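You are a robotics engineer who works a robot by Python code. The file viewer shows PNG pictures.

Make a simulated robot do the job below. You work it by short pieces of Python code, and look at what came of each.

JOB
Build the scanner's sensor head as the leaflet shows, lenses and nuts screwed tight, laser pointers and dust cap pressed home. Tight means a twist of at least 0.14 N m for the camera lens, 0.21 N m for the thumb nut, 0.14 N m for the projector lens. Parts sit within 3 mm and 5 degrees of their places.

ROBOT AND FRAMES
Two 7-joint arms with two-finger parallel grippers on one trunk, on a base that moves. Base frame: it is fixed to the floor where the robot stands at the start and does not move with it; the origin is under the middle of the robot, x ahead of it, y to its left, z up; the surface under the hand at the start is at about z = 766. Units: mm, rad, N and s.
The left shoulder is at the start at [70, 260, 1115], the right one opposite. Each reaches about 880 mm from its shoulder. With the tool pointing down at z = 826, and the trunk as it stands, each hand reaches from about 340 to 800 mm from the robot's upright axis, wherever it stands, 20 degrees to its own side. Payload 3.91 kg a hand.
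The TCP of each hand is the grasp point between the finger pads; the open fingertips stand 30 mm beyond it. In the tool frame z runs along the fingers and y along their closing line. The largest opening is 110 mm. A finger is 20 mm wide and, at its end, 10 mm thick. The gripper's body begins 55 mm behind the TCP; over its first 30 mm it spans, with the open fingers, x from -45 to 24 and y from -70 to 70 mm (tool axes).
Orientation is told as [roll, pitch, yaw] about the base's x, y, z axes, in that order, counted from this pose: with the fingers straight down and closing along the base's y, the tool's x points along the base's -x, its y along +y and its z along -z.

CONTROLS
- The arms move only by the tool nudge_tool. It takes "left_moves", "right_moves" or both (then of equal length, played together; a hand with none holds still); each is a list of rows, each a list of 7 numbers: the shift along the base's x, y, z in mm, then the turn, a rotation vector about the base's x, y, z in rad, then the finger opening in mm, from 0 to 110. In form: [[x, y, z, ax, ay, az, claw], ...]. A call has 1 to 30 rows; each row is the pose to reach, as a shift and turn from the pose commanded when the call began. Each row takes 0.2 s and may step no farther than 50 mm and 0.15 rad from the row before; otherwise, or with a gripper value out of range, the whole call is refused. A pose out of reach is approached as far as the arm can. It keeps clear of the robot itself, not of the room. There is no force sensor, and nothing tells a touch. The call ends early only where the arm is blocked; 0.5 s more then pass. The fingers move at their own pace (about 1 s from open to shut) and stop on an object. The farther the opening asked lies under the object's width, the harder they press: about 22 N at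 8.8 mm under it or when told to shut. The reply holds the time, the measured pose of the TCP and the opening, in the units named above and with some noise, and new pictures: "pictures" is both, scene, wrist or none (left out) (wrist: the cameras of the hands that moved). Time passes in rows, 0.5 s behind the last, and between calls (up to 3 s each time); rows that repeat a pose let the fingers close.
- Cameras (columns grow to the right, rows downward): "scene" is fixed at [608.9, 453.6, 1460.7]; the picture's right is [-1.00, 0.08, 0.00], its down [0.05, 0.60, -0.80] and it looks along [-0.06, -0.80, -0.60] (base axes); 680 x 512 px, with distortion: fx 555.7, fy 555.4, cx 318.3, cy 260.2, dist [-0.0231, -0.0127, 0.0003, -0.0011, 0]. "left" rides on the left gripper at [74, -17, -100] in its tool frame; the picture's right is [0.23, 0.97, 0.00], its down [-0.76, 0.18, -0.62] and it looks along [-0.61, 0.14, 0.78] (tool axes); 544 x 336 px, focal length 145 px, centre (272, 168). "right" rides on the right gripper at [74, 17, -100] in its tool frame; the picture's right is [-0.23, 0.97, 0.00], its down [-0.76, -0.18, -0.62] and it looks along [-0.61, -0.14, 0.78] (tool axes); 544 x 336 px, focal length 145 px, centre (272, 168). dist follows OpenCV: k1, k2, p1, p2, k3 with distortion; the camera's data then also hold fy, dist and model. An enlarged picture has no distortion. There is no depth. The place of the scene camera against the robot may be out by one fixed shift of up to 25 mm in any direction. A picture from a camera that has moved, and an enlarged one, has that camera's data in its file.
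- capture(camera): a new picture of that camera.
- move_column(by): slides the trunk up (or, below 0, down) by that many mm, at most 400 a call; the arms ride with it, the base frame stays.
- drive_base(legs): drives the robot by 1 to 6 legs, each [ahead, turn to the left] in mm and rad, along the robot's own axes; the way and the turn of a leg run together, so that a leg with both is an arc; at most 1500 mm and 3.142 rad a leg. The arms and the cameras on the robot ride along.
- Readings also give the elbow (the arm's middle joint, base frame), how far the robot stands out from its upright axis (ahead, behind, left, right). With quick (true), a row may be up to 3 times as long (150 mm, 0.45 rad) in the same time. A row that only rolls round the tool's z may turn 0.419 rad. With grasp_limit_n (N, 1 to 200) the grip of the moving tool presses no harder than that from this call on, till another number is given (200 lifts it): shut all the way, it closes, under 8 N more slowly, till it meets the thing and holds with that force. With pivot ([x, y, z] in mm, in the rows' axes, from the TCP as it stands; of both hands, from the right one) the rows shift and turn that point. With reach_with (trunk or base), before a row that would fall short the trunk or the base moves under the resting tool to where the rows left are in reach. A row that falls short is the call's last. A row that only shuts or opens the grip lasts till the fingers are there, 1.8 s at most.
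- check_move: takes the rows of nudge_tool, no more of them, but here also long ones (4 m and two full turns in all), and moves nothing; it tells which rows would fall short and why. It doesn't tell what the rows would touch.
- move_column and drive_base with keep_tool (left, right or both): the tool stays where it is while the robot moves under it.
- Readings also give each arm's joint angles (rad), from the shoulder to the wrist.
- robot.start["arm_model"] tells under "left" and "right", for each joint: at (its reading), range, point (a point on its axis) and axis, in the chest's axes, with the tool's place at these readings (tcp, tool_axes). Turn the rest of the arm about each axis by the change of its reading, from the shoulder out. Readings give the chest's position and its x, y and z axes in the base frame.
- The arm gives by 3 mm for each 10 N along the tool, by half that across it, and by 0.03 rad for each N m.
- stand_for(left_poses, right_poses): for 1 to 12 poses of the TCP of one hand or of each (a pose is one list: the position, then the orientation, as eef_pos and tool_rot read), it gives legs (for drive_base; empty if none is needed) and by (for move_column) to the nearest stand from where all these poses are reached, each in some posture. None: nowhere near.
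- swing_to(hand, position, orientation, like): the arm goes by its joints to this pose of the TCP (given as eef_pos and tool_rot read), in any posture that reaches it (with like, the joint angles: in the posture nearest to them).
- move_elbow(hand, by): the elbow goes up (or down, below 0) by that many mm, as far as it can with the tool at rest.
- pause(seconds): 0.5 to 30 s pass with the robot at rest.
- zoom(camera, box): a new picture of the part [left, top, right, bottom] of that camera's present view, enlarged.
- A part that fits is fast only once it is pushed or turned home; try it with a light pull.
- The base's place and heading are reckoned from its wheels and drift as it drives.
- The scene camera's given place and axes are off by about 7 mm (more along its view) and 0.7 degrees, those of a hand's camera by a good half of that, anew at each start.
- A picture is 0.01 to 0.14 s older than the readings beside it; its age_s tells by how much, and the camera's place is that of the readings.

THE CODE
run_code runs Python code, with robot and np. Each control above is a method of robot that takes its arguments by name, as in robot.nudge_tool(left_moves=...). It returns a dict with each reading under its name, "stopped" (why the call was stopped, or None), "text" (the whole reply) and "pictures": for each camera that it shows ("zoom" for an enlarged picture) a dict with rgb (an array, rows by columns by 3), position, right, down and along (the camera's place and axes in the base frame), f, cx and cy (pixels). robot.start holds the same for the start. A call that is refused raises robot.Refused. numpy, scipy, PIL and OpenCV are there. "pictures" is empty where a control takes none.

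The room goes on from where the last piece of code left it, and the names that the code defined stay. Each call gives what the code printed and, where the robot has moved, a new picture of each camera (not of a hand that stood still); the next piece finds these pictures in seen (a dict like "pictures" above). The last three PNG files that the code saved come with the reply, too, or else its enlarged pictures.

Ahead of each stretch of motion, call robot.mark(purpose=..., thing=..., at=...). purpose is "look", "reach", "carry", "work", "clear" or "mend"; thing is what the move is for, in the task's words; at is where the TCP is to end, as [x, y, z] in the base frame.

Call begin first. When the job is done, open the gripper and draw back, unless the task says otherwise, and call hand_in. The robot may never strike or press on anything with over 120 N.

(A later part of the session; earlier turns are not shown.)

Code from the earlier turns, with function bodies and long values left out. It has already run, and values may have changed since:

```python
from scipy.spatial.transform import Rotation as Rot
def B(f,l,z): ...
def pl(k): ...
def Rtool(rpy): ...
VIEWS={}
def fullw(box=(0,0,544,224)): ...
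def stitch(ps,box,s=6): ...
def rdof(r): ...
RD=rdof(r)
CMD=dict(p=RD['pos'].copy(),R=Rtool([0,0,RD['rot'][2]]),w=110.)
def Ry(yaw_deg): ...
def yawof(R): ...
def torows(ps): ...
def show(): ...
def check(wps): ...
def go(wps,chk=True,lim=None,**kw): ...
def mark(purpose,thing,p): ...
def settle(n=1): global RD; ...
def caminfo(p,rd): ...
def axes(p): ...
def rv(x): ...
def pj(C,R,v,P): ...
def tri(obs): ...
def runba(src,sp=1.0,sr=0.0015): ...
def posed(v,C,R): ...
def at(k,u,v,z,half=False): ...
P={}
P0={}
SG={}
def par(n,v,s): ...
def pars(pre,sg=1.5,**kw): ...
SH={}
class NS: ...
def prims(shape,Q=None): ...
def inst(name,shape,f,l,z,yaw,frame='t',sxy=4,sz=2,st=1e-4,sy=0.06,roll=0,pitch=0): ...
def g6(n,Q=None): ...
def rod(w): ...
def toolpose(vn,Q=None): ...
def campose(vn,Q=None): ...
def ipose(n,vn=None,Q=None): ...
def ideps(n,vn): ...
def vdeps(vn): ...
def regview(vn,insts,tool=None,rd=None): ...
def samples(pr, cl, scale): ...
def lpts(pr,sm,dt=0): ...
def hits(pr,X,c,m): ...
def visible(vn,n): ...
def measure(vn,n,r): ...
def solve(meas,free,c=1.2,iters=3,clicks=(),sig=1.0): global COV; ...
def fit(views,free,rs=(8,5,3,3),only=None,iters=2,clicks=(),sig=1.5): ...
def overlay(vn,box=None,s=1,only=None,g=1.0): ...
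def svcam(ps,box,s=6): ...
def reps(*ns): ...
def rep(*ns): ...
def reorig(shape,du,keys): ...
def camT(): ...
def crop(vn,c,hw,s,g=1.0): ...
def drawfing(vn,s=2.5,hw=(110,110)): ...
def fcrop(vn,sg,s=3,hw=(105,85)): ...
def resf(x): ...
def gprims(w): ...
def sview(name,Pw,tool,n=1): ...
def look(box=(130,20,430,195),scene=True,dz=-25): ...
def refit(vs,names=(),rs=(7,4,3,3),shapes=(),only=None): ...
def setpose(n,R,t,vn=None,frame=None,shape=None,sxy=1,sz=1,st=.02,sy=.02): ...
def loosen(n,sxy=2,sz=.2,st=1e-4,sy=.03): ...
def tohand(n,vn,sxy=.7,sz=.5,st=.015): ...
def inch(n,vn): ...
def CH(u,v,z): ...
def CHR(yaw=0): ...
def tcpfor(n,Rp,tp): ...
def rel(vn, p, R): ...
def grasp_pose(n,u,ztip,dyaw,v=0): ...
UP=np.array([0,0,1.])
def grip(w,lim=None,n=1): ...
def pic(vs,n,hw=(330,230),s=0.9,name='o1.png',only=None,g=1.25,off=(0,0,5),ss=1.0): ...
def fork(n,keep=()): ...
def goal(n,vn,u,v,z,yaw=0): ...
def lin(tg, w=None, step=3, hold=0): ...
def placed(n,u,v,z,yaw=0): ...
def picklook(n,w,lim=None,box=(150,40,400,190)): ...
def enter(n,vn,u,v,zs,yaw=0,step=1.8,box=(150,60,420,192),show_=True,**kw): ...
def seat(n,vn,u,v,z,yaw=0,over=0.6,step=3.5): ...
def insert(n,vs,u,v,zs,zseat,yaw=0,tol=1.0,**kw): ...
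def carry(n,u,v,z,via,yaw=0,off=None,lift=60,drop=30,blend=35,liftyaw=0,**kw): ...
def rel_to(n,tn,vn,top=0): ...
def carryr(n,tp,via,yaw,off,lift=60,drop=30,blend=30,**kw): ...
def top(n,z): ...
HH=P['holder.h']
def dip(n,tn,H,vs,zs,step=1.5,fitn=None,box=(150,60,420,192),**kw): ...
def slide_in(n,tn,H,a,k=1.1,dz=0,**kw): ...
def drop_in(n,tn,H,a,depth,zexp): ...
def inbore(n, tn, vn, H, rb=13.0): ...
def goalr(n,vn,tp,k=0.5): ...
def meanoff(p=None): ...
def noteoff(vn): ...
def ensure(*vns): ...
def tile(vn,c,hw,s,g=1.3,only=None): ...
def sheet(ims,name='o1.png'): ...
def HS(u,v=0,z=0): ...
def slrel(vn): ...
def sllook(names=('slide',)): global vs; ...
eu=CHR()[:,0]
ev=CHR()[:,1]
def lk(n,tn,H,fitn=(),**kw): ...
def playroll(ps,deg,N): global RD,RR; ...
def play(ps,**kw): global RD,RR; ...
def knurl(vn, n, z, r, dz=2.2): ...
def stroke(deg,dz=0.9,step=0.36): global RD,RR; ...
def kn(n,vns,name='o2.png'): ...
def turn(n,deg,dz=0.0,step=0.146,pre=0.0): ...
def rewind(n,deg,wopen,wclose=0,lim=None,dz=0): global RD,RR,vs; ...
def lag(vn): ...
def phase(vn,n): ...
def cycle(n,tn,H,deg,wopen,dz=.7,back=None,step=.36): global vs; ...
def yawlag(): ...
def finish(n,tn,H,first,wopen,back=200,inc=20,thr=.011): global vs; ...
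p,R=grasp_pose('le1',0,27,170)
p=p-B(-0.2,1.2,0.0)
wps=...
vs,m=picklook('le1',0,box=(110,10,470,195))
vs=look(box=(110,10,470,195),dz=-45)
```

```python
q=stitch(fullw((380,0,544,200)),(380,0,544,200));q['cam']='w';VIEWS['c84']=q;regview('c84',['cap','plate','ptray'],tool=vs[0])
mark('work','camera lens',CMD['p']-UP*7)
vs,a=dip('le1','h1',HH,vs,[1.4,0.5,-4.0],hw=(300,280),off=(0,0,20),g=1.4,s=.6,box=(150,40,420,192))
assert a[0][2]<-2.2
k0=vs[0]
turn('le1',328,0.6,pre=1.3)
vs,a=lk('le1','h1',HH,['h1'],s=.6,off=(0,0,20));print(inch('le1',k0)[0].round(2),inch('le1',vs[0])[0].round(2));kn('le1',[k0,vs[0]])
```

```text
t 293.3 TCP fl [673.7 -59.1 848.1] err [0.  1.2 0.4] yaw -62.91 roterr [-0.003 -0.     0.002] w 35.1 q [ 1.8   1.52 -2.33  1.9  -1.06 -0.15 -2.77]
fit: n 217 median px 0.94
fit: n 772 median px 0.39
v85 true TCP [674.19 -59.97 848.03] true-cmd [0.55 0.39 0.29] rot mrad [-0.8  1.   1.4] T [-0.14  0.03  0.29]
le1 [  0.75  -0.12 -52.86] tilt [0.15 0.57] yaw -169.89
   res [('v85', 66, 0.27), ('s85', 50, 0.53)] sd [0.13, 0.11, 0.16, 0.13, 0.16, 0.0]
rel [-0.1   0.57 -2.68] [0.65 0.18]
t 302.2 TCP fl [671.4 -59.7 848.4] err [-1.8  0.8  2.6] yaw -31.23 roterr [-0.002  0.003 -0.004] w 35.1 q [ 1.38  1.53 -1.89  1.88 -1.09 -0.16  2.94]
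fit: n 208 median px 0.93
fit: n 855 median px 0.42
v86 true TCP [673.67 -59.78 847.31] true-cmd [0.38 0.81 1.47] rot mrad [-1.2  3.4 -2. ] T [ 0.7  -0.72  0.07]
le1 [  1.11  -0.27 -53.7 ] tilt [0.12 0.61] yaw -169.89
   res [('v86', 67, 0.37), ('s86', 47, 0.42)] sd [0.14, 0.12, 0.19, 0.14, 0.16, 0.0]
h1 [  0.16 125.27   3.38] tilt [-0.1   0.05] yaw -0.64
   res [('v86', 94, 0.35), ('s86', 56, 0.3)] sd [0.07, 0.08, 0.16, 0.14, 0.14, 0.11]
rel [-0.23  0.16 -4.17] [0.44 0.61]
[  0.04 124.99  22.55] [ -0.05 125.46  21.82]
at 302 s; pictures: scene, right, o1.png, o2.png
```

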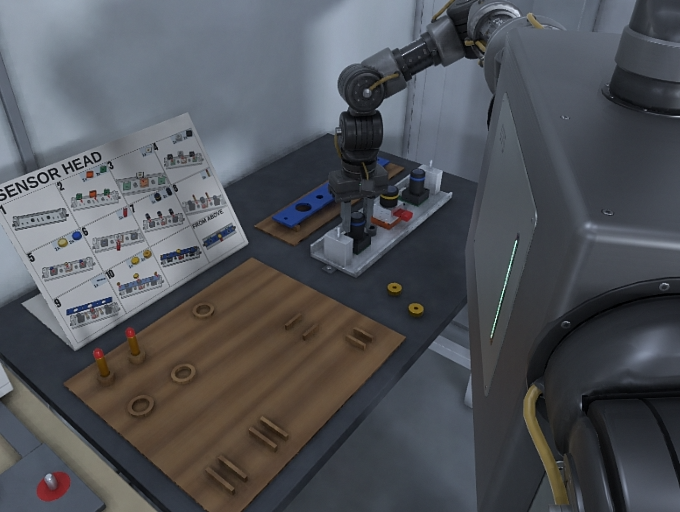

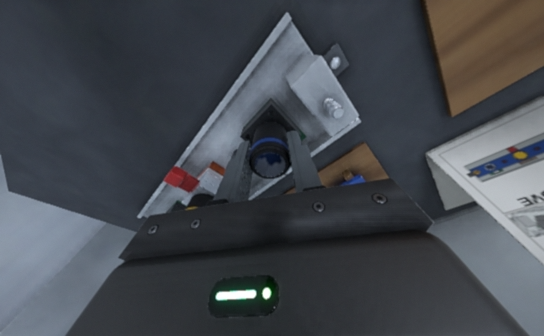

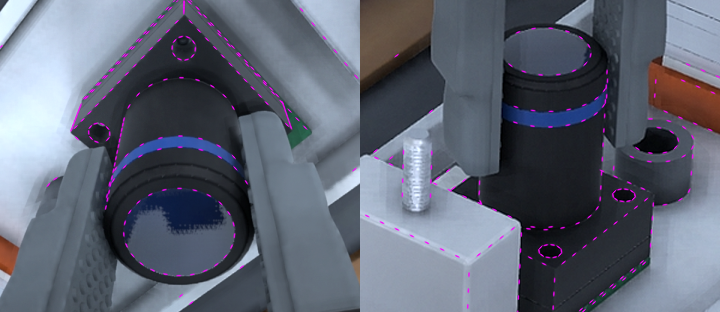

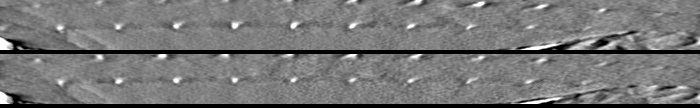

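```python
o=cycle('le1','h1',HH,325,50,back=331)
if o[0]>0.3 and abs(o[2])<1.2 and o[1]<.008: o=cycle('le1','h1',HH,325,50,back=327)
```

```text
t 303.1 TCP fl [674.9 -59.3 845. ] err [ 1.6  1.3 -0.8] yaw -31.23 roterr [-0.002  0.003 -0.004] w 50.1 q [ 1.38  1.52 -1.89  1.88 -1.08 -0.16  2.94]
t 307.3 TCP fl [673.  -60.3 846.3] err [-0.7  0.5  0.5] yaw -59.88 roterr [0.001 0.002 0.002] w 35.2 q [ 1.14  1.53 -1.65  1.88 -1.08 -0.16 -2.85]
fit: n 215 median px 0.86
fit: n 753 median px 0.42
v87 true TCP [674.56 -60.51 845.6 ] true-cmd [ 0.84  0.36 -0.24] rot mrad [2.1 1.7 2.1] T [ 0.37 -0.67 -0.38]
le1 [  0.58  -0.27 -52.22] tilt [0.06 0.26] yaw -141.06
   res [('v87', 66, 0.49), ('s87', 48, 0.41)] sd [0.14, 0.12, 0.18, 0.14, 0.16, 0.0]
t 311.2 TCP fl [672.8 -60.3 845.5] err [-0.9  0.6  0.4] yaw -24.98 roterr [-0.001  0.005  0.   ] w 35.3 q [ 0.87  1.52 -1.37  1.87 -1.1  -0.17  2.82]
fit: n 252 median px 0.78
fit: n 877 median px 0.44
v88 true TCP [673.71 -60.28 845.21] true-cmd [-0.01  0.59  0.08] rot mrad [-1.9  3.8  0.6] T [ 0.26 -0.02  0.12]
le1 [  0.57  -0.28 -52.13] tilt [0.01 0.23] yaw -141.06
   res [('v88', 66, 0.41), ('s88', 46, 0.31)] sd [0.14, 0.12, 0.19, 0.14, 0.16, 0.0]
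h1 [ -0.08 125.33   3.54] tilt [ 0.04 -0.05] yaw -1.02
   res [('v88', 85, 0.49), ('s88', 52, 0.11)] sd [0.08, 0.09, 0.16, 0.14, 0.14, 0.13]
rel [-0.34 -0.08 -4.85] [-0.04  0.47]
>> z 21.59 -> 21.3 lag mrad 0.6 knurl shift deg -0.09
at 311 s; pictures: scene, right, o1.png, o2.png
```

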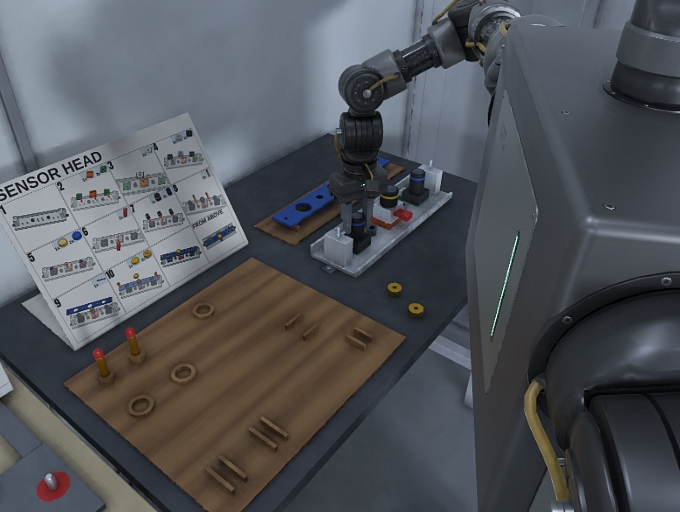

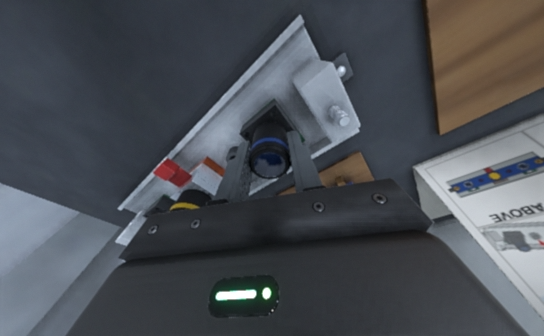

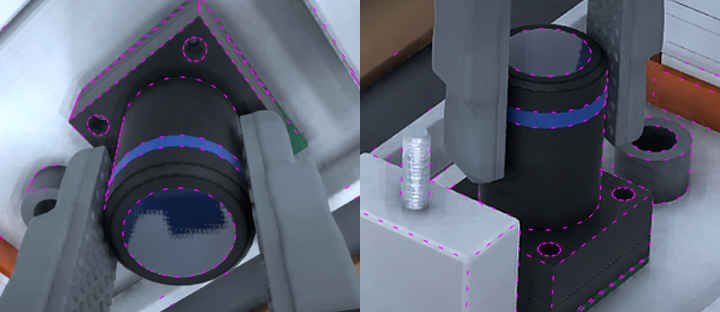

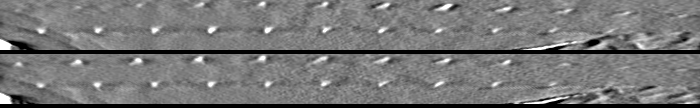

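```python
o=cycle('le1','h1',HH,325,50,back=325)
if abs(o[2])<1.2 and o[1]<.008: finish('le1','h1',HH,108,50,back=200)
```

```text
t 312.0 TCP fl [673.6 -59.9 844.7] err [-0.2  1.  -0.4] yaw -24.98 roterr [-0.001  0.005  0.   ] w 50.3 q [ 0.87  1.52 -1.37  1.87 -1.11 -0.17  2.82]
t 316.2 TCP fl [673.8 -61.1 844.4] err [ 0.1 -0.2 -0.7] yaw -59.88 roterr [0.001 0.003 0.002] w 35.3 q [ 0.75  1.52 -1.24  1.87 -1.1  -0.17 -2.86]
fit: n 208 median px 1.07
fit: n 741 median px 0.48
v89 true TCP [674.82 -61.2  844.85] true-cmd [ 1.09 -0.34 -0.29] rot mrad [1.6 1.3 1. ] T [ 0.17 -0.05  0.25]
le1 [ -0.15  -0.41 -52.18] tilt [-0.09  0.12] yaw -106.1
   res [('v89', 68, 0.42), ('s89', 48, 0.36)] sd [0.16, 0.12, 0.18, 0.14, 0.18, 0.0]
t 320.0 TCP fl [672.  -60.3 844.2] err [-1.7  0.6 -0.2] yaw -25.04 roterr [-0.001  0.002 -0.001] w 35.3 q [ 0.56  1.52 -1.04  1.87 -1.12 -0.18  2.82]
fit: n 215 median px 1.32
fit: n 878 median px 0.43
v90 true TCP [673.99 -60.27 844.35] true-cmd [ 0.27  0.6  -0.08] rot mrad [-1.   1.1 -0.7] T [ 1.23 -0.36  0.72]
le1 [ -0.32  -0.3  -51.91] tilt [-0.07  0.17] yaw -106.1
   res [('v90', 68, 0.32), ('s90', 43, 0.39)] sd [0.14, 0.12, 0.18, 0.14, 0.15, 0.0]
h1 [ -0.36 125.6    3.52] tilt [-0.05 -0.11] yaw -0.12
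   res [('v90', 93, 0.54), ('s90', 54, 0.24)] sd [0.08, 0.08, 0.16, 0.14, 0.15, 0.11]
rel [-0.44  0.06 -5.46] [0.01 0.35]
>> z 20.88 -> 20.66 lag mrad -0.7 knurl shift deg -0.1
t 320.8 TCP fl [672.1 -60.5 844. ] err [-1.6  0.4 -0.4] yaw -25.04 roterr [-0.001  0.004 -0.001] w 50.1 q [ 0.56  1.52 -1.04  1.87 -1.12 -0.18  2.81]
t 324.3 TCP fl [673.1 -60.4 844.2] err [ 0.1  0.3 -0.2] yaw 175.09 roterr [ 0.003 -0.     0.002] w 34.9 q [ 0.53  1.52 -1.02  1.87 -1.12 -0.18 -0.68]
fit: n 467 median px 1.13
fit: n 1012 median px 0.44
v91 true TCP [673.78 -60.55 843.88] true-cmd [ 0.84  0.13 -0.56] rot mrad [0.9 0.  1.6] T [ 0.61 -0.26 -0.08]
le1 [ -0.62  -0.06 -51.66] tilt [0.29 0.37] yaw 53.78
   res [('v91', 66, 0.36), ('s91', 39, 0.38)] sd [0.12, 0.12, 0.11, 0.15, 0.14, 0.0]
t 327.5 TCP fl [673.2 -58.9 843. ] err [-0.5  1.2 -0.5] yaw 68.01 roterr [-0.005 -0.001  0.018] w 34.7 q [ 0.48  1.52 -0.96  1.88 -1.13 -0.19  1.19]
fit: n 236 median px 0.82
fit: n 834 median px 0.42
v92 true TCP [674.34 -59.49 843.8 ] true-cmd [0.59 0.58 0.26] rot mrad [-3.4 -3.6 17.4] T [ 0.26 -0.55  0.76]
le1 [ -1.62  -0.52 -51.58] tilt [-0.23  0.  ] yaw 53.78
   res [('v92', 66, 0.56), ('s92', 37, 0.57)] sd [0.14, 0.13, 0.13, 0.15, 0.15, 0.0]
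h1 [ -0.06 124.97   3.44] tilt [ 0. -0.] yaw -1.33
   res [('v92', 78, 0.41), ('s92', 52, 0.28)] sd [0.08, 0.07, 0.14, 0.14, 0.14, 0.12]
rel [ 0.1  -0.22 -5.6 ] [-0.27 -0.42]
>> turned 108 z [  1.09 125.97  20.52] [  0.03 124.75  20.45] lag 17.4 knurl -4.0
at 327 s; pictures: scene, right, o1.png, o2.png
```

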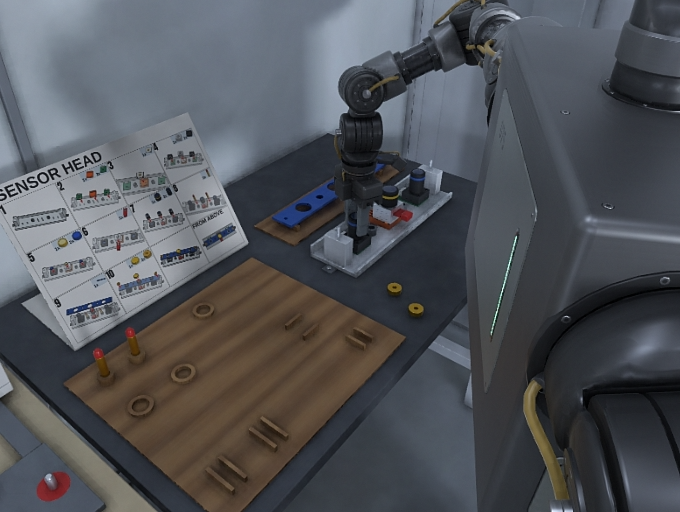

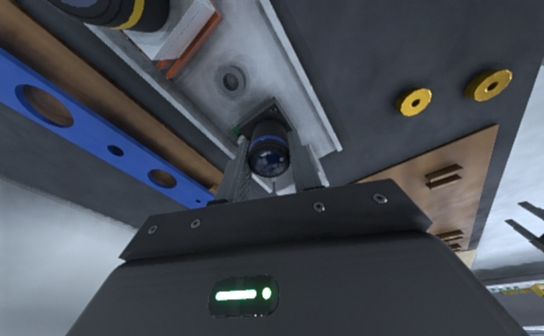

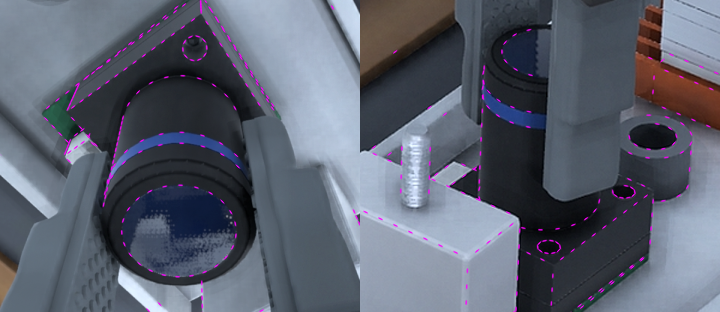

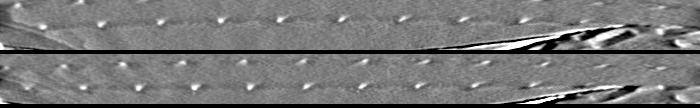

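```python
mark('clear','camera lens',CMD['p']+UP*60)
grip(50)
fork('le1');inst('le1','lens',0,124.9,20.45,0,frame='ch',sxy=.6,sz=.3,st=.004,sy=1e-4)
pars('laser',1,z0=14)
lv=['s0','v1','v5','v19','v32','v46','v73','v83'];ensure(*lv)
for x in('la1','la2'):
    P[x+':z']=767.6;SG[x+':z']=1e-4;SG[x+':a']=SG[x+':b']=.02
fit(lv,lambda k:k.startswith('laser.') or k.split(':')[0] in('la1','la2'),only=['la1','la2'],rs=(5,3,3));reps('laser');rep('la1','la2')
p,R=grasp_pose('la2',0,38,125);p=p-B(0.3,0.8,0.0)
wps=[(CMD['p']+UP*60,Ry(72),46),(B(700,100,908),Ry(95),40),(B(765,410,905),R,32),(p+UP*48,R,32),(p,R,32)]
print(check(wps))
p1,R1=grasp_pose('la1',0,38,125)
print(check(wps+[(p+UP*90,R,32),(B(676,-250,940),R,32),(B(676,-250,840),R,32),(B(676,-250,915),R,32),(p1+UP*60,R,32),(p1,R,32)]))
```

```text
t 328.4 TCP fl [673.6 -59.4 843.4] err [-0.2  0.7 -0.1] yaw 66.98 roterr [-0.004 -0.003 -0.   ] w 50.3 q [ 0.48  1.51 -0.96  1.88 -1.13 -0.19  1.21]
fit: n 394 median px 0.52
laser r=6.94 h=69.35 b=56.20 rt=3.97 z0=14.00
la1 [766.66 495.17 767.6 ] tilt [-0.17  0.05] yaw 0.0
la2 [767.46 435.64 767.6 ] tilt [ 0.07 -0.02] yaw 0.0
True
True
at 328 s; pictures: scene, right
```

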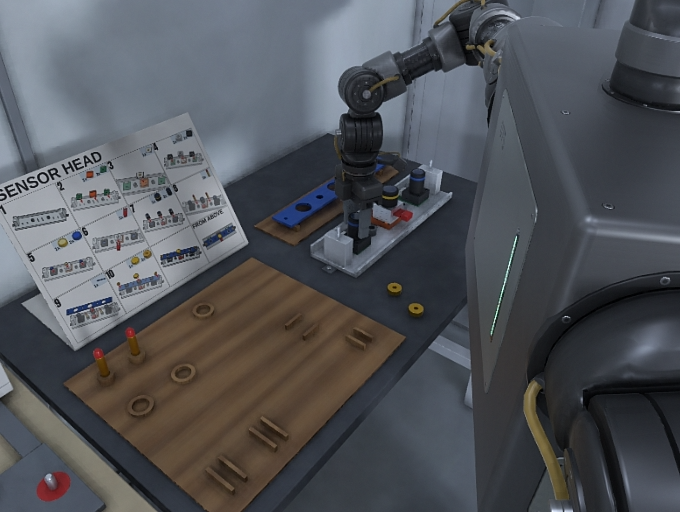

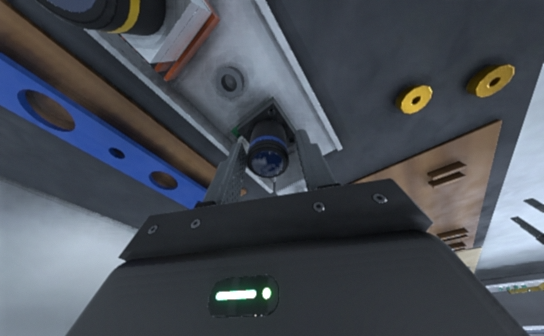

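```python
mark('reach','laser pointer',p)
go(wps,blend=22,vmax=48,wmax=.146)
vs,m=picklook('la2',0,box=(110,10,470,195));pic(vs,m,hw=(300,280),s=.8,name='o2.png',off=(0,0,42),g=1.3)
```

```text
t 332.7 TCP fl [767.4 436.7 832.5] err [ 0.2  1.9 -0.3] yaw 124.73 roterr [ 0.003 -0.    -0.005] w 31.9 q [ 1.45  0.18 -2.01  0.94 -1.13  0.17  0.72]
t 333.5 TCP fl [767.2 436.8 832.3] err [ 0.   2.  -0.5] yaw 124.73 roterr [ 0.003 -0.    -0.005] w 13.4 q [ 1.45  0.18 -2.01  0.94 -1.13  0.17  0.72]
fit: n 6 median px 0.13
fit: n 82 median px 0.61
v93 true TCP [767.72 436.46 832.45] true-cmd [ 0.57  1.61 -0.35] rot mrad [ 2.8  0.4 -4.6] T [ 0.2  -0.29  0.04]
la2 [767.9  436.02 767.66] tilt [ 0.09 -0.03] yaw 0.0
   res [('v93', 18, 1.15), ('s93', 12, 0.43)] sd [0.29, 0.23, 0.23, 0.2, 0.2, 0.0]
la2 [ -0.61   0.19 -64.8 ] tilt [-0.    0.09] yaw -124.74
at 334 s; pictures: scene, right, o2.png
```

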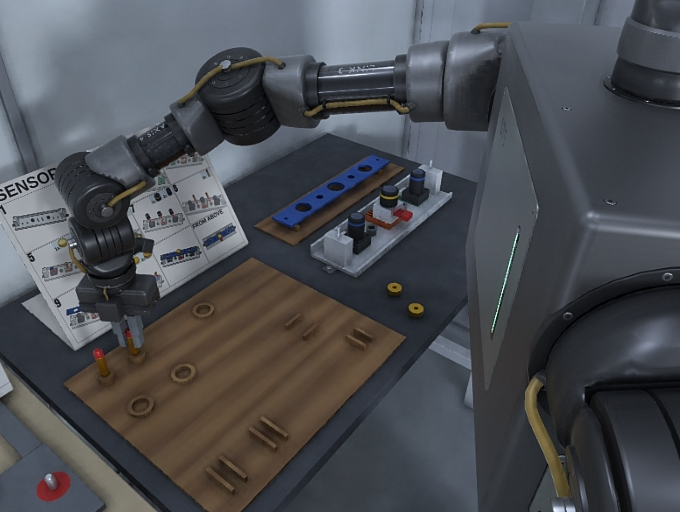

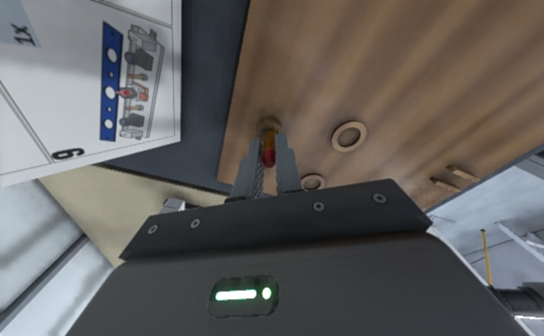

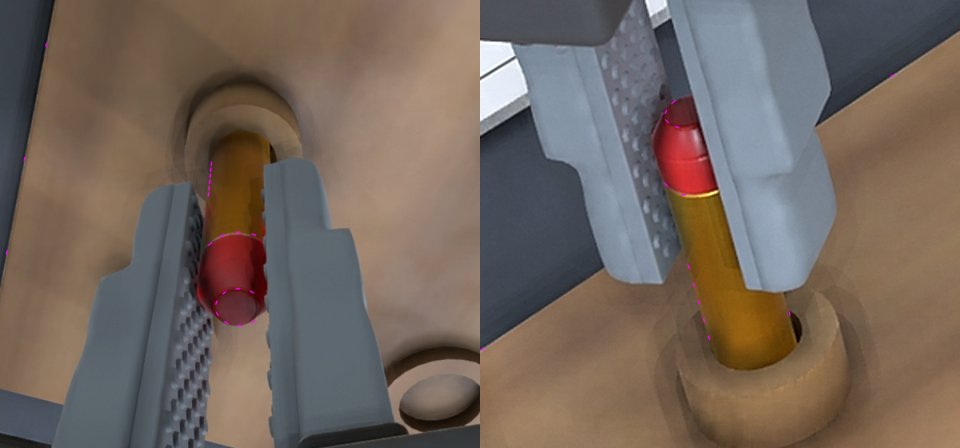

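```python
pars('laser',1.5,z0=0.5)
SH['laser']=lambda s:[('cyl',0,0,s.r,s.z0,s.b,'vtb'),('cyl',0,0,s.r,s.b,s.h-6,'v'),('hole',0,0,s.rt,0,s.h,'t')]
LZ=P['ch.lz']
def sock(name,v):
    SH.setdefault('pt',lambda s:[]);inst(name,'pt',0,v,0,0,frame='ch')
sock('soR',-P['ch.la']);sock('soL',P['ch.la'])
carryr('la2',top('soR',LZ+3),[(745,250,925,125),(700,0,938,125),(677,-245,940,125)],125,B(0.6,-0.1,0.1),lift=50,drop=45,blend=26)
vs=look(box=(110,10,470,195),dz=-55);refit(vs,['la2'],shapes=[]);noteoff(vs[0]);print(rel_to('la2','soR',vs[0],LZ));pic(vs,'la2',hw=(250,280),s=1.0,off=(0,0,20),g=1.3)
```

```text
t 338.8 TCP fl [ 675.8 -249.3  855.2] err [-0.3  0.2 -0.3] yaw 124.73 roterr [ 0.004 -0.002 -0.005] w 13.3 q [ 1.24  1.71 -1.85  1.44 -0.97  0.13 -0.34]
fit: n 389 median px 0.65
fit: n 970 median px 0.51
v94 true TCP [ 676.25 -249.13  854.51] true-cmd [ 0.09  0.3  -0.99] rot mrad [ 3.5 -1.2 -4.4] T [ 0.01 -0.41  0.35]
la2 [ -0.21  -0.23 -64.92] tilt [ 0.16 -0.3 ] yaw -124.74
   res [('v94', 34, 0.45), ('s94', 26, 0.48)] sd [0.2, 0.1, 0.17, 0.13, 0.19, 0.0]
(array([-0.30689723,  1.20475687,  1.78599877]), array([0.36075259, 0.22937317]))
at 339 s; pictures: scene, right, o1.png
```

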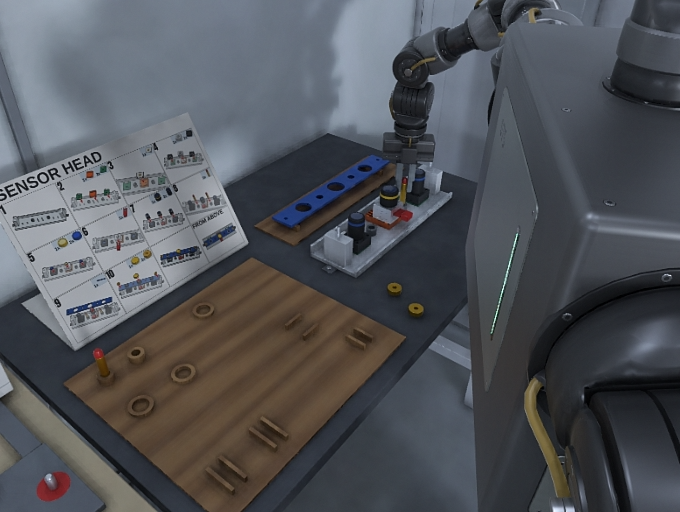

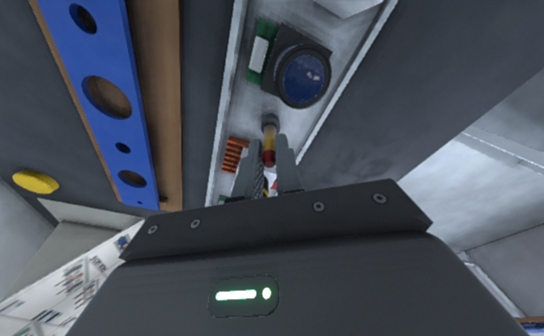

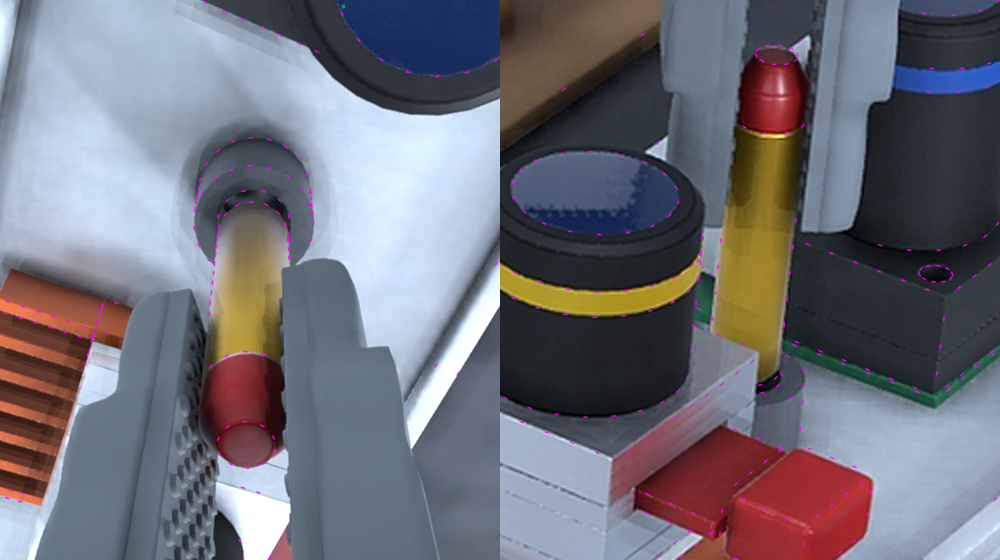

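```python
mark('work','laser pointer',CMD['p']-UP*18)
vs,a=dip('la2','soR',LZ,vs,[1.8,0.8,-3.0],hw=(250,280),off=(0,0,20),g=1.3,s=.8,box=(150,40,420,192))
```

```text
t 340.0 TCP fl [ 675.8 -250.3  850.6] err [-0.5  0.2  0.3] yaw 124.73 roterr [ 0.005 -0.002 -0.005] w 13.3 q [ 1.23  1.7  -1.87  1.43 -0.95  0.13 -0.34]
fit: n 268 median px 0.76
fit: n 801 median px 0.5
v95 true TCP [ 676.06 -250.36  850.31] true-cmd [-0.2   0.22  0.01] rot mrad [ 4.4 -1.7 -4.6] T [ 0.18 -0.59  0.4 ]
la2 [ -0.64  -0.16 -65.02] tilt [0.22 0.11] yaw -124.74
   res [('v95', 26, 0.29), ('s95', 24, 0.63)] sd [0.44, 0.16, 0.18, 0.17, 0.4, 0.0]
rel [-0.3  -0.36 -2.51] [0.04 0.02]
at 340 s; pictures: scene, right, o1.png
```

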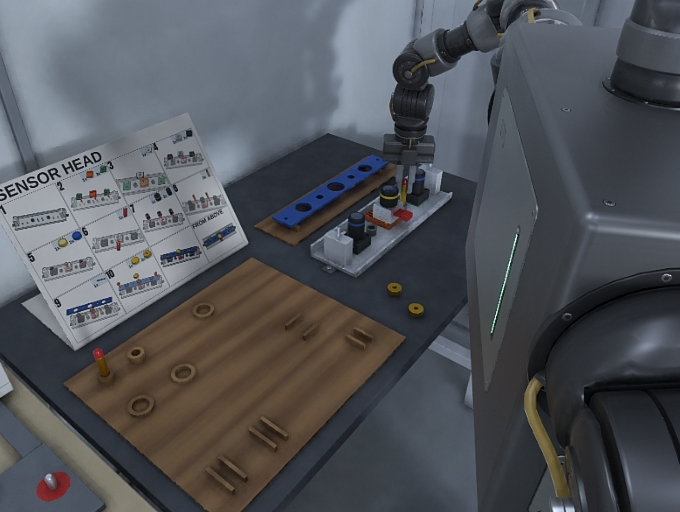

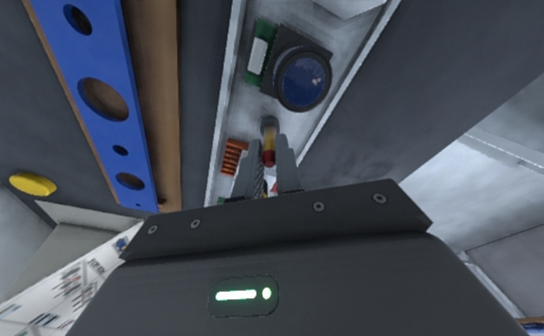

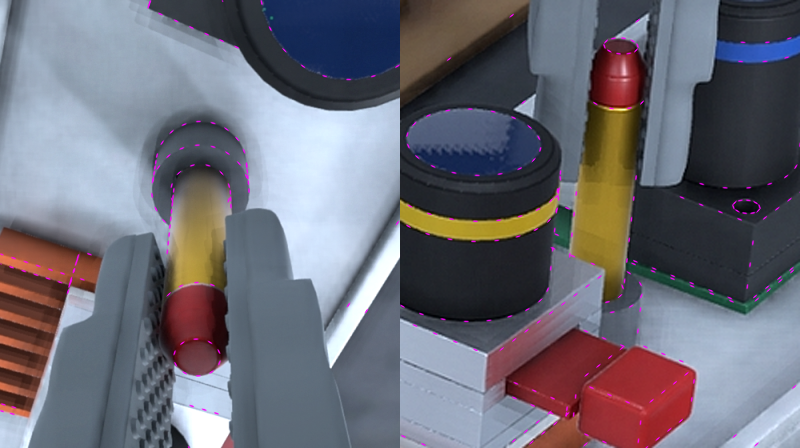

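```python
lin([(CMD['p']-UP*9+ev*0.2+eu*0.2,CMD['R'],3),(CMD['p']-UP*14+ev*0.2+eu*0.2,CMD['R'],1.7)])
vs,a=lk('la2','soR',LZ,hw=(250,280),off=(0,0,35),s=.7)
```

```text
t 341.7 TCP fl [ 674.9 -249.1  837. ] err [-1.6  1.3  0.7] yaw 124.73 roterr [ 0.004 -0.002 -0.005] w 13.3 q [ 1.21  1.68 -1.9   1.41 -0.89  0.14 -0.33]
fit: n 191 median px 1.54
fit: n 762 median px 0.53
v96 true TCP [ 676.12 -249.92  836.95] true-cmd [-0.34  0.46  0.65] rot mrad [ 2.9 -3.  -4.8] T [ 0.27 -1.02 -0.06]
la2 [ -0.69  -0.22 -65.08] tilt [0.17 0.19] yaw -124.74
   res [('v96', 19, 0.29), ('s96', 19, 0.46)] sd [0.48, 0.23, 0.18, 0.23, 0.43, 0.0]
rel [ -0.08  -0.02 -15.93] [-0.09 -0.14]
at 342 s; pictures: scene, right, o1.png
```

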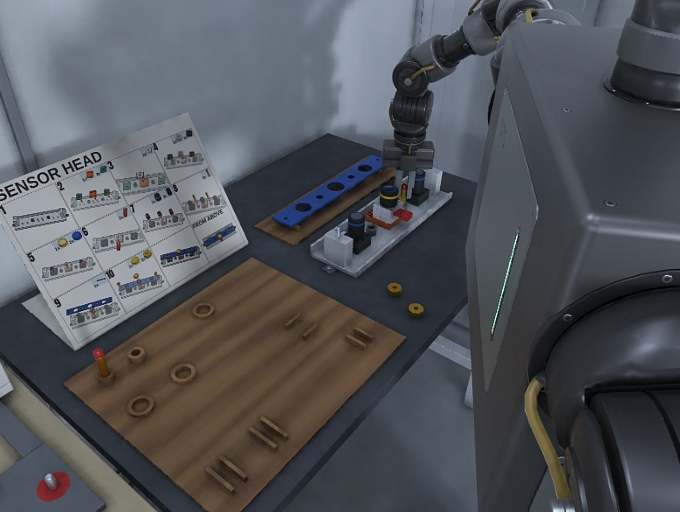

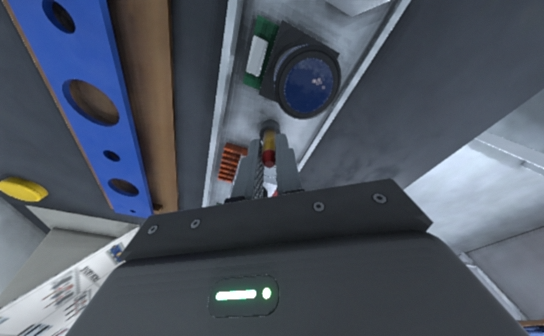

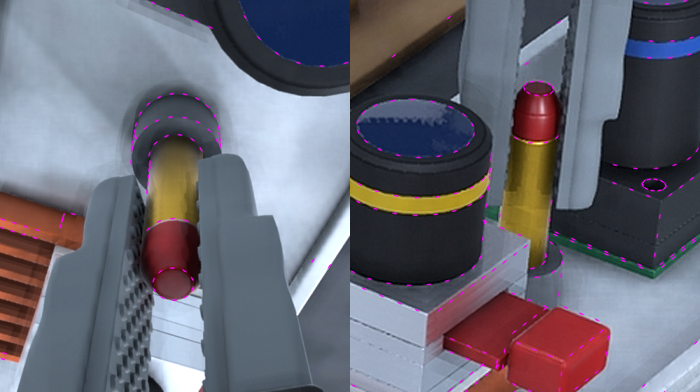

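```python
pn=CMD['p'].copy()+UP*0.6   # about the force-free command at this depth
lin([(pn-UP*6.5,CMD['R'],1.5)],hold=1)
vs,a=lk('la2','soR',LZ,hw=(250,280),off=(0,0,35),s=.6)
```

```text
t 342.8 TCP fl [ 674.8 -249.   837. ] err [-1.7  1.3  6.6] yaw 124.62 roterr [ 0.002 -0.003 -0.007] w 13.3 q [ 1.21  1.68 -1.91  1.4  -0.88  0.15 -0.33]
fit: n 164 median px 1.3
fit: n 743 median px 0.57
v97 true TCP [ 675.93 -249.91  836.97] true-cmd [-0.52  0.47  6.56] rot mrad [ 2.3 -3.3 -8.2] T [ 0.46 -0.94  0.69]
la2 [ -0.66  -0.26 -65.04] tilt [0.12 0.14] yaw -124.74
   res [('v97', 19, 0.24), ('s97', 19, 0.83)] sd [0.48, 0.24, 0.18, 0.23, 0.43, 0.0]
rel [ -0.22   0.   -15.86] [-0.06 -0.17]
at 343 s; pictures: scene, o1.png
```

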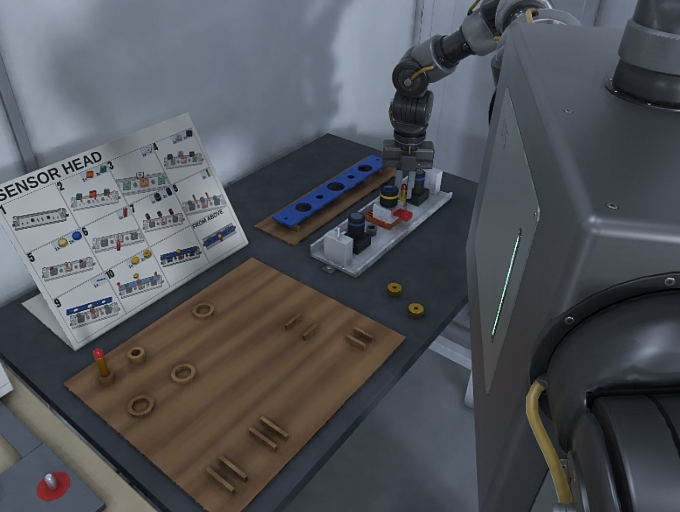

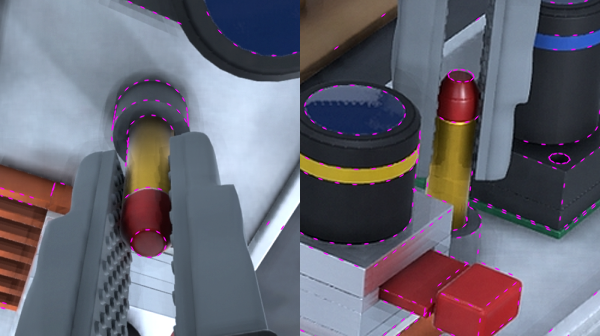

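```python
lin([(pn+UP*1.8,CMD['R'],2.2)])
vs,a=lk('la2','soR',LZ,hw=(250,280),off=(0,0,35),s=.6)
```

```text
t 343.8 TCP fl [ 675.  -249.1  837.1] err [-1.5  1.3 -1.6] yaw 124.73 roterr [ 0.004 -0.002 -0.005] w 13.3 q [ 1.21  1.68 -1.9   1.41 -0.89  0.14 -0.33]
fit: n 252 median px 0.79
fit: n 784 median px 0.51
v98 true TCP [ 676.28 -250.04  836.9 ] true-cmd [-0.17  0.34 -1.81] rot mrad [ 4.1 -2.5 -4.7] T [-0.24 -0.63  0.05]
la2 [ -0.66  -0.23 -64.99] tilt [0.16 0.11] yaw -124.74
   res [('v98', 19, 0.19), ('s98', 19, 0.5)] sd [0.48, 0.24, 0.18, 0.23, 0.43, 0.0]
rel [  0.04  -0.04 -15.89] [ 0.05 -0.08]
at 344 s; pictures: scene, o1.png
```

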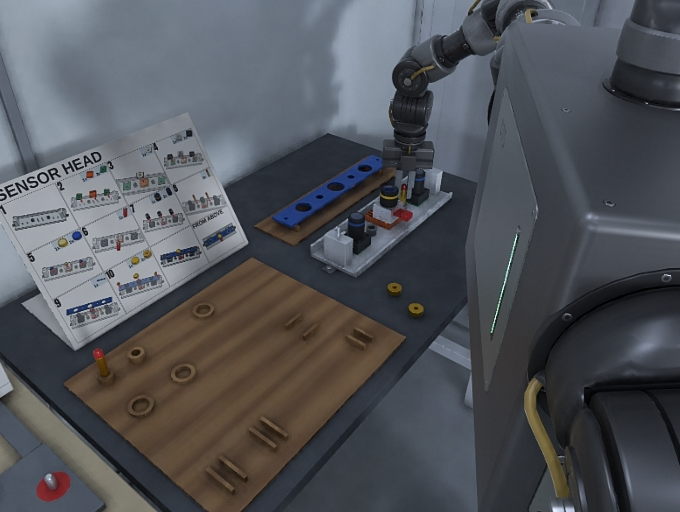

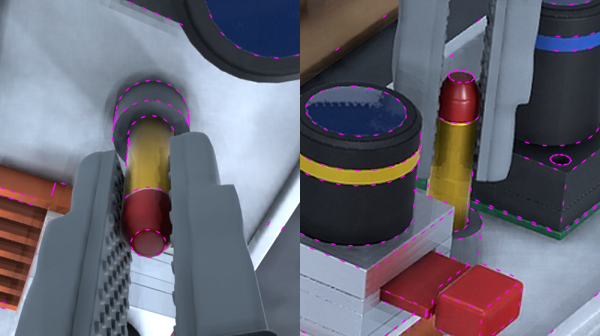

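```python
mark('clear','laser pointer',CMD['p']+UP*60)
grip(28)
fork('la2');inst('la2','laser',0,-P['ch.la'],0.1,0,frame='ch',sxy=.3,sz=.3,st=.004,sy=1e-4)
p,R=grasp_pose('la1',0,38,125);p=p-B(0.5,1.0,-0.2)
wps=[(CMD['p']+UP*68,R,28),(B(700,0,910),R,30),(B(764,470,903),R,32),(p+UP*48,R,32),(p,R,32)]
mark('reach','laser pointer',p)
go(wps,blend=22,vmax=48,wmax=.146)
SHL=SH['laser'];P['laser.z0']=14
vs,m=picklook('la1',0,box=(110,10,470,195));P['laser.z0']=0.5;pic(vs,m,hw=(250,280),s=.6,name='o2.png',off=(0,0,42),g=1.3)
assert 12<RD['w']<15
P['la1:y']=P0['la1:y']=-0.2
carryr('la1',top('soL',LZ+3),[(745,280,925,125),(700,60,938,125),(675,-118,938,125)],125,B(0.3,0.3,-0.4),lift=50,drop=45,blend=26)
vs=look(box=(110,10,470,195),dz=-55);refit(vs,['la1']);noteoff(vs[0]);print(rel_to('la1','soL',vs[0],LZ));pic(vs,'la1',hw=(250,280),s=.8,off=(0,0,20),g=1.3)
```

```text
t 344.4 TCP fl [ 676.4 -250.   836.7] err [-0.1  0.4 -2. ] yaw 124.73 roterr [ 0.004 -0.002 -0.005] w 28.4 q [ 1.21  1.68 -1.9   1.41 -0.89  0.14 -0.33]
t 350.0 TCP fl [766.8 496.2 833. ] err [ 0.6  2.1 -0. ] yaw 124.73 roterr [ 0.001 -0.002 -0.005] w 32.3 q [ 1.43 -0.07 -2.15  0.55 -1.12  0.39  0.65]
t 350.7 TCP fl [766.9 496.2 832.7] err [ 0.7  2.  -0.3] yaw 124.73 roterr [ 0.001 -0.002 -0.005] w 13.1 q [ 1.43 -0.07 -2.15  0.55 -1.12  0.39  0.65]
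fit: n 7 median px 0.25
fit: n 59 median px 0.68
v99 true TCP [767.13 495.99 831.89] true-cmd [ 0.97  1.82 -1.11] rot mrad [ 1.3 -1.4 -4.5] T [ 0.03  0.18 -0.25]
la1 [766.58 495.53 767.4 ] tilt [-0.39  0.05] yaw 0.0
   res [('v99', 23, 1.0), ('s99', 23, 0.68)] sd [0.24, 0.17, 0.21, 0.17, 0.18, 0.0]
la1 [ -0.08   0.83 -64.48] tilt [0.37 0.31] yaw -124.74
t 355.4 TCP fl [ 675.3 -121.2  856.5] err [0.6 1.2 0.8] yaw 124.73 roterr [ 0.003 -0.    -0.005] w 13.1 q [ 1.58  1.64 -2.08  1.78 -1.08 -0.1   0.02]
fit: n 391 median px 0.86
fit: n 1037 median px 0.46
v100 true TCP [ 675.43 -122.19  856.06] true-cmd [0.74 0.22 0.37] rot mrad [ 1.9 -1.3 -4.4] T [-0.21 -0.57 -0.39]
la1 [  0.25  -0.34 -63.68] tilt [-0.18 -0.55] yaw -124.74
   res [('v100', 32, 0.44), ('s100', 30, 0.31)] sd [0.19, 0.1, 0.15, 0.13, 0.18, 0.0]
(array([0.45120628, 0.37786895, 4.58082299]), array([0.66497207, 0.08363179]))
at 355 s; pictures: scene, right, o2.png, o1.png
```

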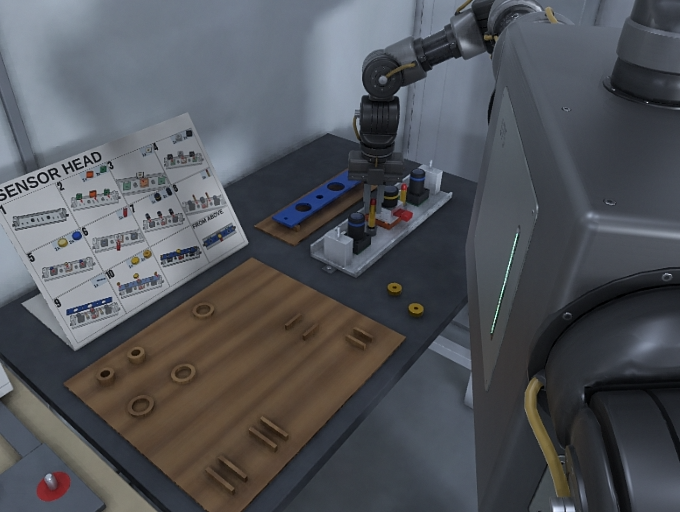

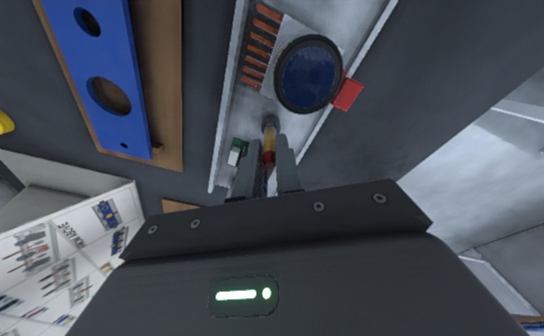

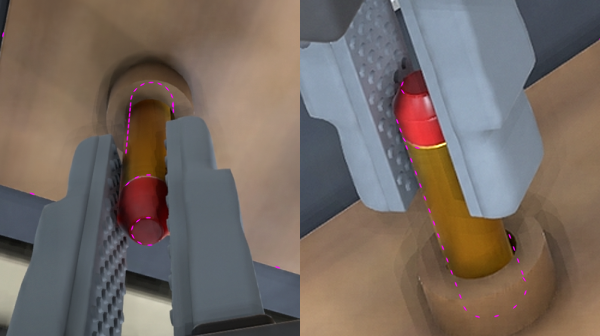

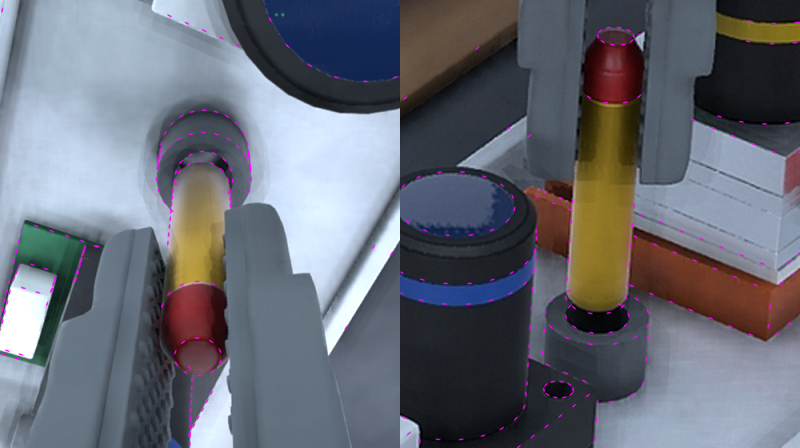

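```python
mark('work','laser pointer',CMD['p']-UP*20)
vs,a=dip('la1','soL',LZ,vs,[2.2,0.8,-3.0],step=1.8,hw=(250,280),off=(0,0,20),g=1.3,s=.6,box=(150,40,420,192))
assert a[0][2]<-1.8
pn=CMD['p']-UP*(15.9+a[0][2])-(eu*a[0][0]+ev*a[0][1])*.5
lin([(pn+UP*3,CMD['R'],3),(pn-UP*6.5,CMD['R'],1.6)],hold=1)
vs,a=lk('la1','soL',LZ,hw=(250,280),off=(0,0,35),s=.6)
lin([(pn+UP*3.6,CMD['R'],2.1)])
vs,a=lk('la1','soL',LZ,hw=(250,280),off=(0,0,35),s=.6)
```

```text
t 356.9 TCP fl [ 674.5 -122.5  847.6] err [ 0.1  0.3 -0.8] yaw 124.73 roterr [ 0.001 -0.002 -0.005] w 13.1 q [ 1.56  1.63 -2.09  1.77 -1.04 -0.1   0.01]
fit: n 306 median px 0.8
fit: n 911 median px 0.49
v101 true TCP [ 674.54 -122.39  847.17] true-cmd [ 0.14  0.41 -1.19] rot mrad [ 1.3 -0.8 -4.6] T [-0.19  0.25 -0.24]
la1 [ -0.09  -0.29 -64.14] tilt [-0.07 -0.  ] yaw -124.74
   res [('v101', 23, 0.15), ('s101', 24, 0.49)] sd [0.43, 0.15, 0.17, 0.17, 0.39, 0.0]
rel [-0.31 -0.15 -4.77] [ 0.12 -0.1 ]
t 359.1 TCP fl [ 672.9 -121.7  837.3] err [-1.6  1.   6.6] yaw 124.73 roterr [ 0.001 -0.002 -0.005] w 13.1 q [ 1.53  1.6  -2.12  1.74 -0.99 -0.09  0.01]
fit: n 255 median px 1.29
fit: n 819 median px 0.47
v102 true TCP [ 674.85 -122.24  836.33] true-cmd [0.29 0.48 5.61] rot mrad [ 0.5 -3.4 -5.8] T [ 0.27 -0.85 -0.72]
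la1 [ -0.14  -0.15 -64.4 ] tilt [0.12 0.2 ] yaw -124.74
   res [('v102', 19, 0.28), ('s102', 18, 0.42)] sd [0.47, 0.23, 0.17, 0.23, 0.42, 0.0]
rel [  0.07  -0.18 -15.87] [-0.21 -0.21]
t 360.7 TCP fl [ 674.9 -123.   839.8] err [ 0.3 -0.3 -1. ] yaw 124.73 roterr [ 0.001 -0.002 -0.005] w 13.1 q [ 1.54  1.61 -2.1   1.75 -1.01 -0.09  0.01]
fit: n 278 median px 0.7
fit: n 849 median px 0.46
v103 true TCP [ 675.13 -122.6   840.28] true-cmd [ 0.57  0.12 -0.54] rot mrad [ 1.3 -1.6 -3.8] T [0.01 0.36 0.29]
la1 [ -0.15  -0.1  -64.44] tilt [0.15 0.21] yaw -124.74
   res [('v103', 20, 0.25), ('s103', 20, 0.45)] sd [0.46, 0.2, 0.17, 0.2, 0.41, 0.0]
rel [  0.19  -0.52 -11.96] [-0.18 -0.09]
at 361 s; pictures: scene, right, o1.png
```

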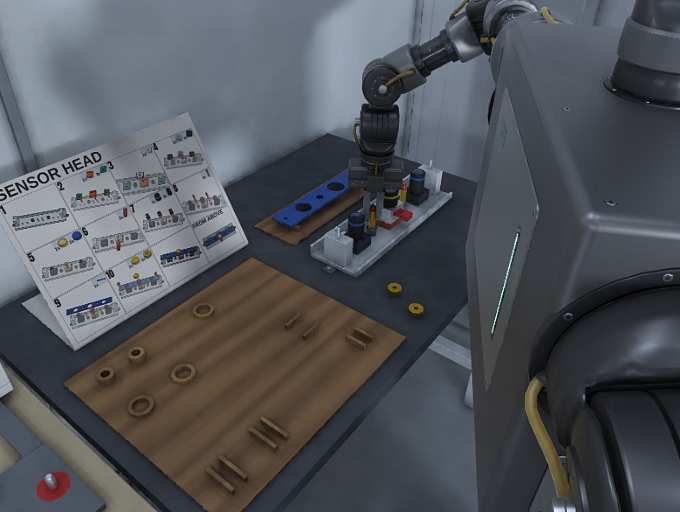

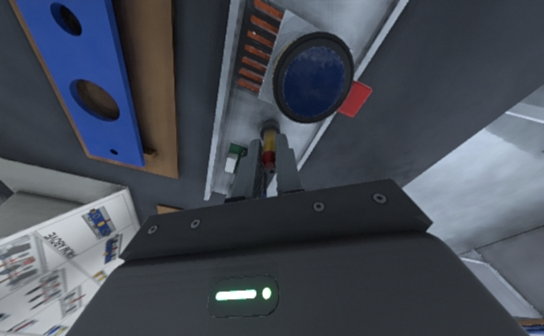

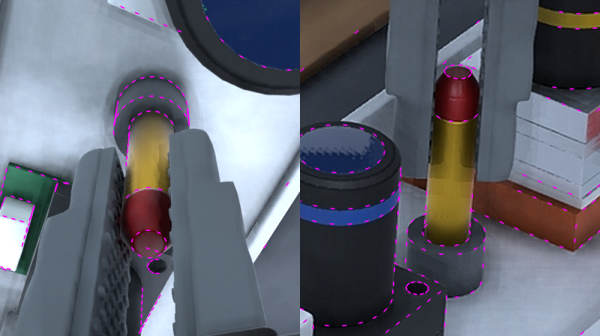

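```python
mark('mend','laser pointer',CMD['p']+UP*14)
lin([(CMD['p']+UP*14,CMD['R'],4)])
vs,a=lk('la1','soL',LZ,hw=(250,280),off=(0,0,25),s=.6);noteoff(vs[0])
mark('work','laser pointer',CMD['p']-UP*18)
vs,a=dip('la1','soL',LZ,vs,[1.0,-3.0],step=1.8,hw=(250,280),off=(0,0,20),g=1.3,s=.6,box=(150,40,420,192))
assert a[0][2]<-1.8
pn=CMD['p']-UP*(15.9+a[0][2])-(eu*a[0][0]+ev*a[0][1])*.5
for d in(2.0,0.5):
    lin([(pn+UP*d,CMD['R'],2.5)]);vs,a=lk('la1','soL',LZ,hw=(250,280),off=(0,0,35),s=.6)
```

```text
t 361.8 TCP fl [ 673.6 -122.3  854. ] err [-1.   0.4 -0.8] yaw 124.73 roterr [ 0.003 -0.    -0.005] w 13.1 q [ 1.56  1.64 -2.06  1.78 -1.07 -0.1   0.02]
fit: n 311 median px 0.75
fit: n 958 median px 0.45
v104 true TCP [ 674.38 -122.16  854.04] true-cmd [-0.18  0.56 -0.78] rot mrad [ 2.5 -0.6 -4.2] T [-0.01 -0.19 -0.39]
la1 [  0.2   -0.19 -64.27] tilt [ 0.07 -0.18] yaw -124.74
   res [('v104', 34, 0.42), ('s104', 30, 0.4)] sd [0.25, 0.11, 0.15, 0.14, 0.24, 0.0]
rel [-0.73  0.34  1.97] [0.25 0.13]
t 363.0 TCP fl [ 676.  -122.3  849. ] err [ 1.   0.6 -0.6] yaw 124.73 roterr [ 0.004  0.    -0.005] w 13.1 q [ 1.54  1.63 -2.07  1.76 -1.05 -0.09  0.01]
fit: n 266 median px 1.51
fit: n 914 median px 0.47
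v105 true TCP [ 675.44 -122.77  849.52] true-cmd [ 0.41  0.15 -0.04] rot mrad [ 3.4 -0.4 -3.6] T [-1.03  0.23 -0.13]
la1 [ -0.22  -0.13 -64.24] tilt [0.07 0.19] yaw -124.74
   res [('v105', 26, 0.18), ('s105', 24, 0.4)] sd [0.42, 0.14, 0.16, 0.16, 0.38, 0.0]
rel [ 0.49 -0.61 -2.52] [-0.   -0.07]
t 364.3 TCP fl [ 675.3 -123.   838.8] err [ 0.5 -0.4  0.6] yaw 124.73 roterr [ 0.003 -0.    -0.005] w 13.1 q [ 1.52  1.61 -2.09  1.75 -1.   -0.09  0.01]
fit: n 274 median px 1.08
fit: n 848 median px 0.5
v106 true TCP [ 674.83 -122.6   837.79] true-cmd [ 0.05  0.02 -0.39] rot mrad [ 2.3  0.6 -3.6] T [-0.33  0.58  0.08]
la1 [ -0.09  -0.23 -64.53] tilt [0.06 0.23] yaw -124.74
   res [('v106', 20, 0.15), ('s106', 20, 0.38)] sd [0.46, 0.2, 0.17, 0.2, 0.41, 0.0]
rel [ -0.18  -0.33 -14.54] [-0.1  -0.05]
t 364.8 TCP fl [ 675.3 -120.9  838.6] err [0.5 1.7 1.9] yaw 124.73 roterr [ 0.001 -0.002 -0.005] w 13.1 q [ 1.51  1.6  -2.09  1.75 -1.   -0.09  0.01]
fit: n 272 median px 0.81
fit: n 838 median px 0.5
v107 true TCP [ 675.22 -122.01  837.19] true-cmd [0.44 0.61 0.51] rot mrad [ 1.3 -0.5 -4.6] T [-0.33 -0.1  -0.67]
la1 [ -0.29  -0.1  -64.41] tilt [0.13 0.33] yaw -124.74
   res [('v107', 20, 0.22), ('s107', 20, 0.48)] sd [0.46, 0.21, 0.17, 0.21, 0.41, 0.0]
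rel [  0.3   -0.06 -15.02] [-0.27 -0.11]
at 365 s; pictures: scene, o1.png
```

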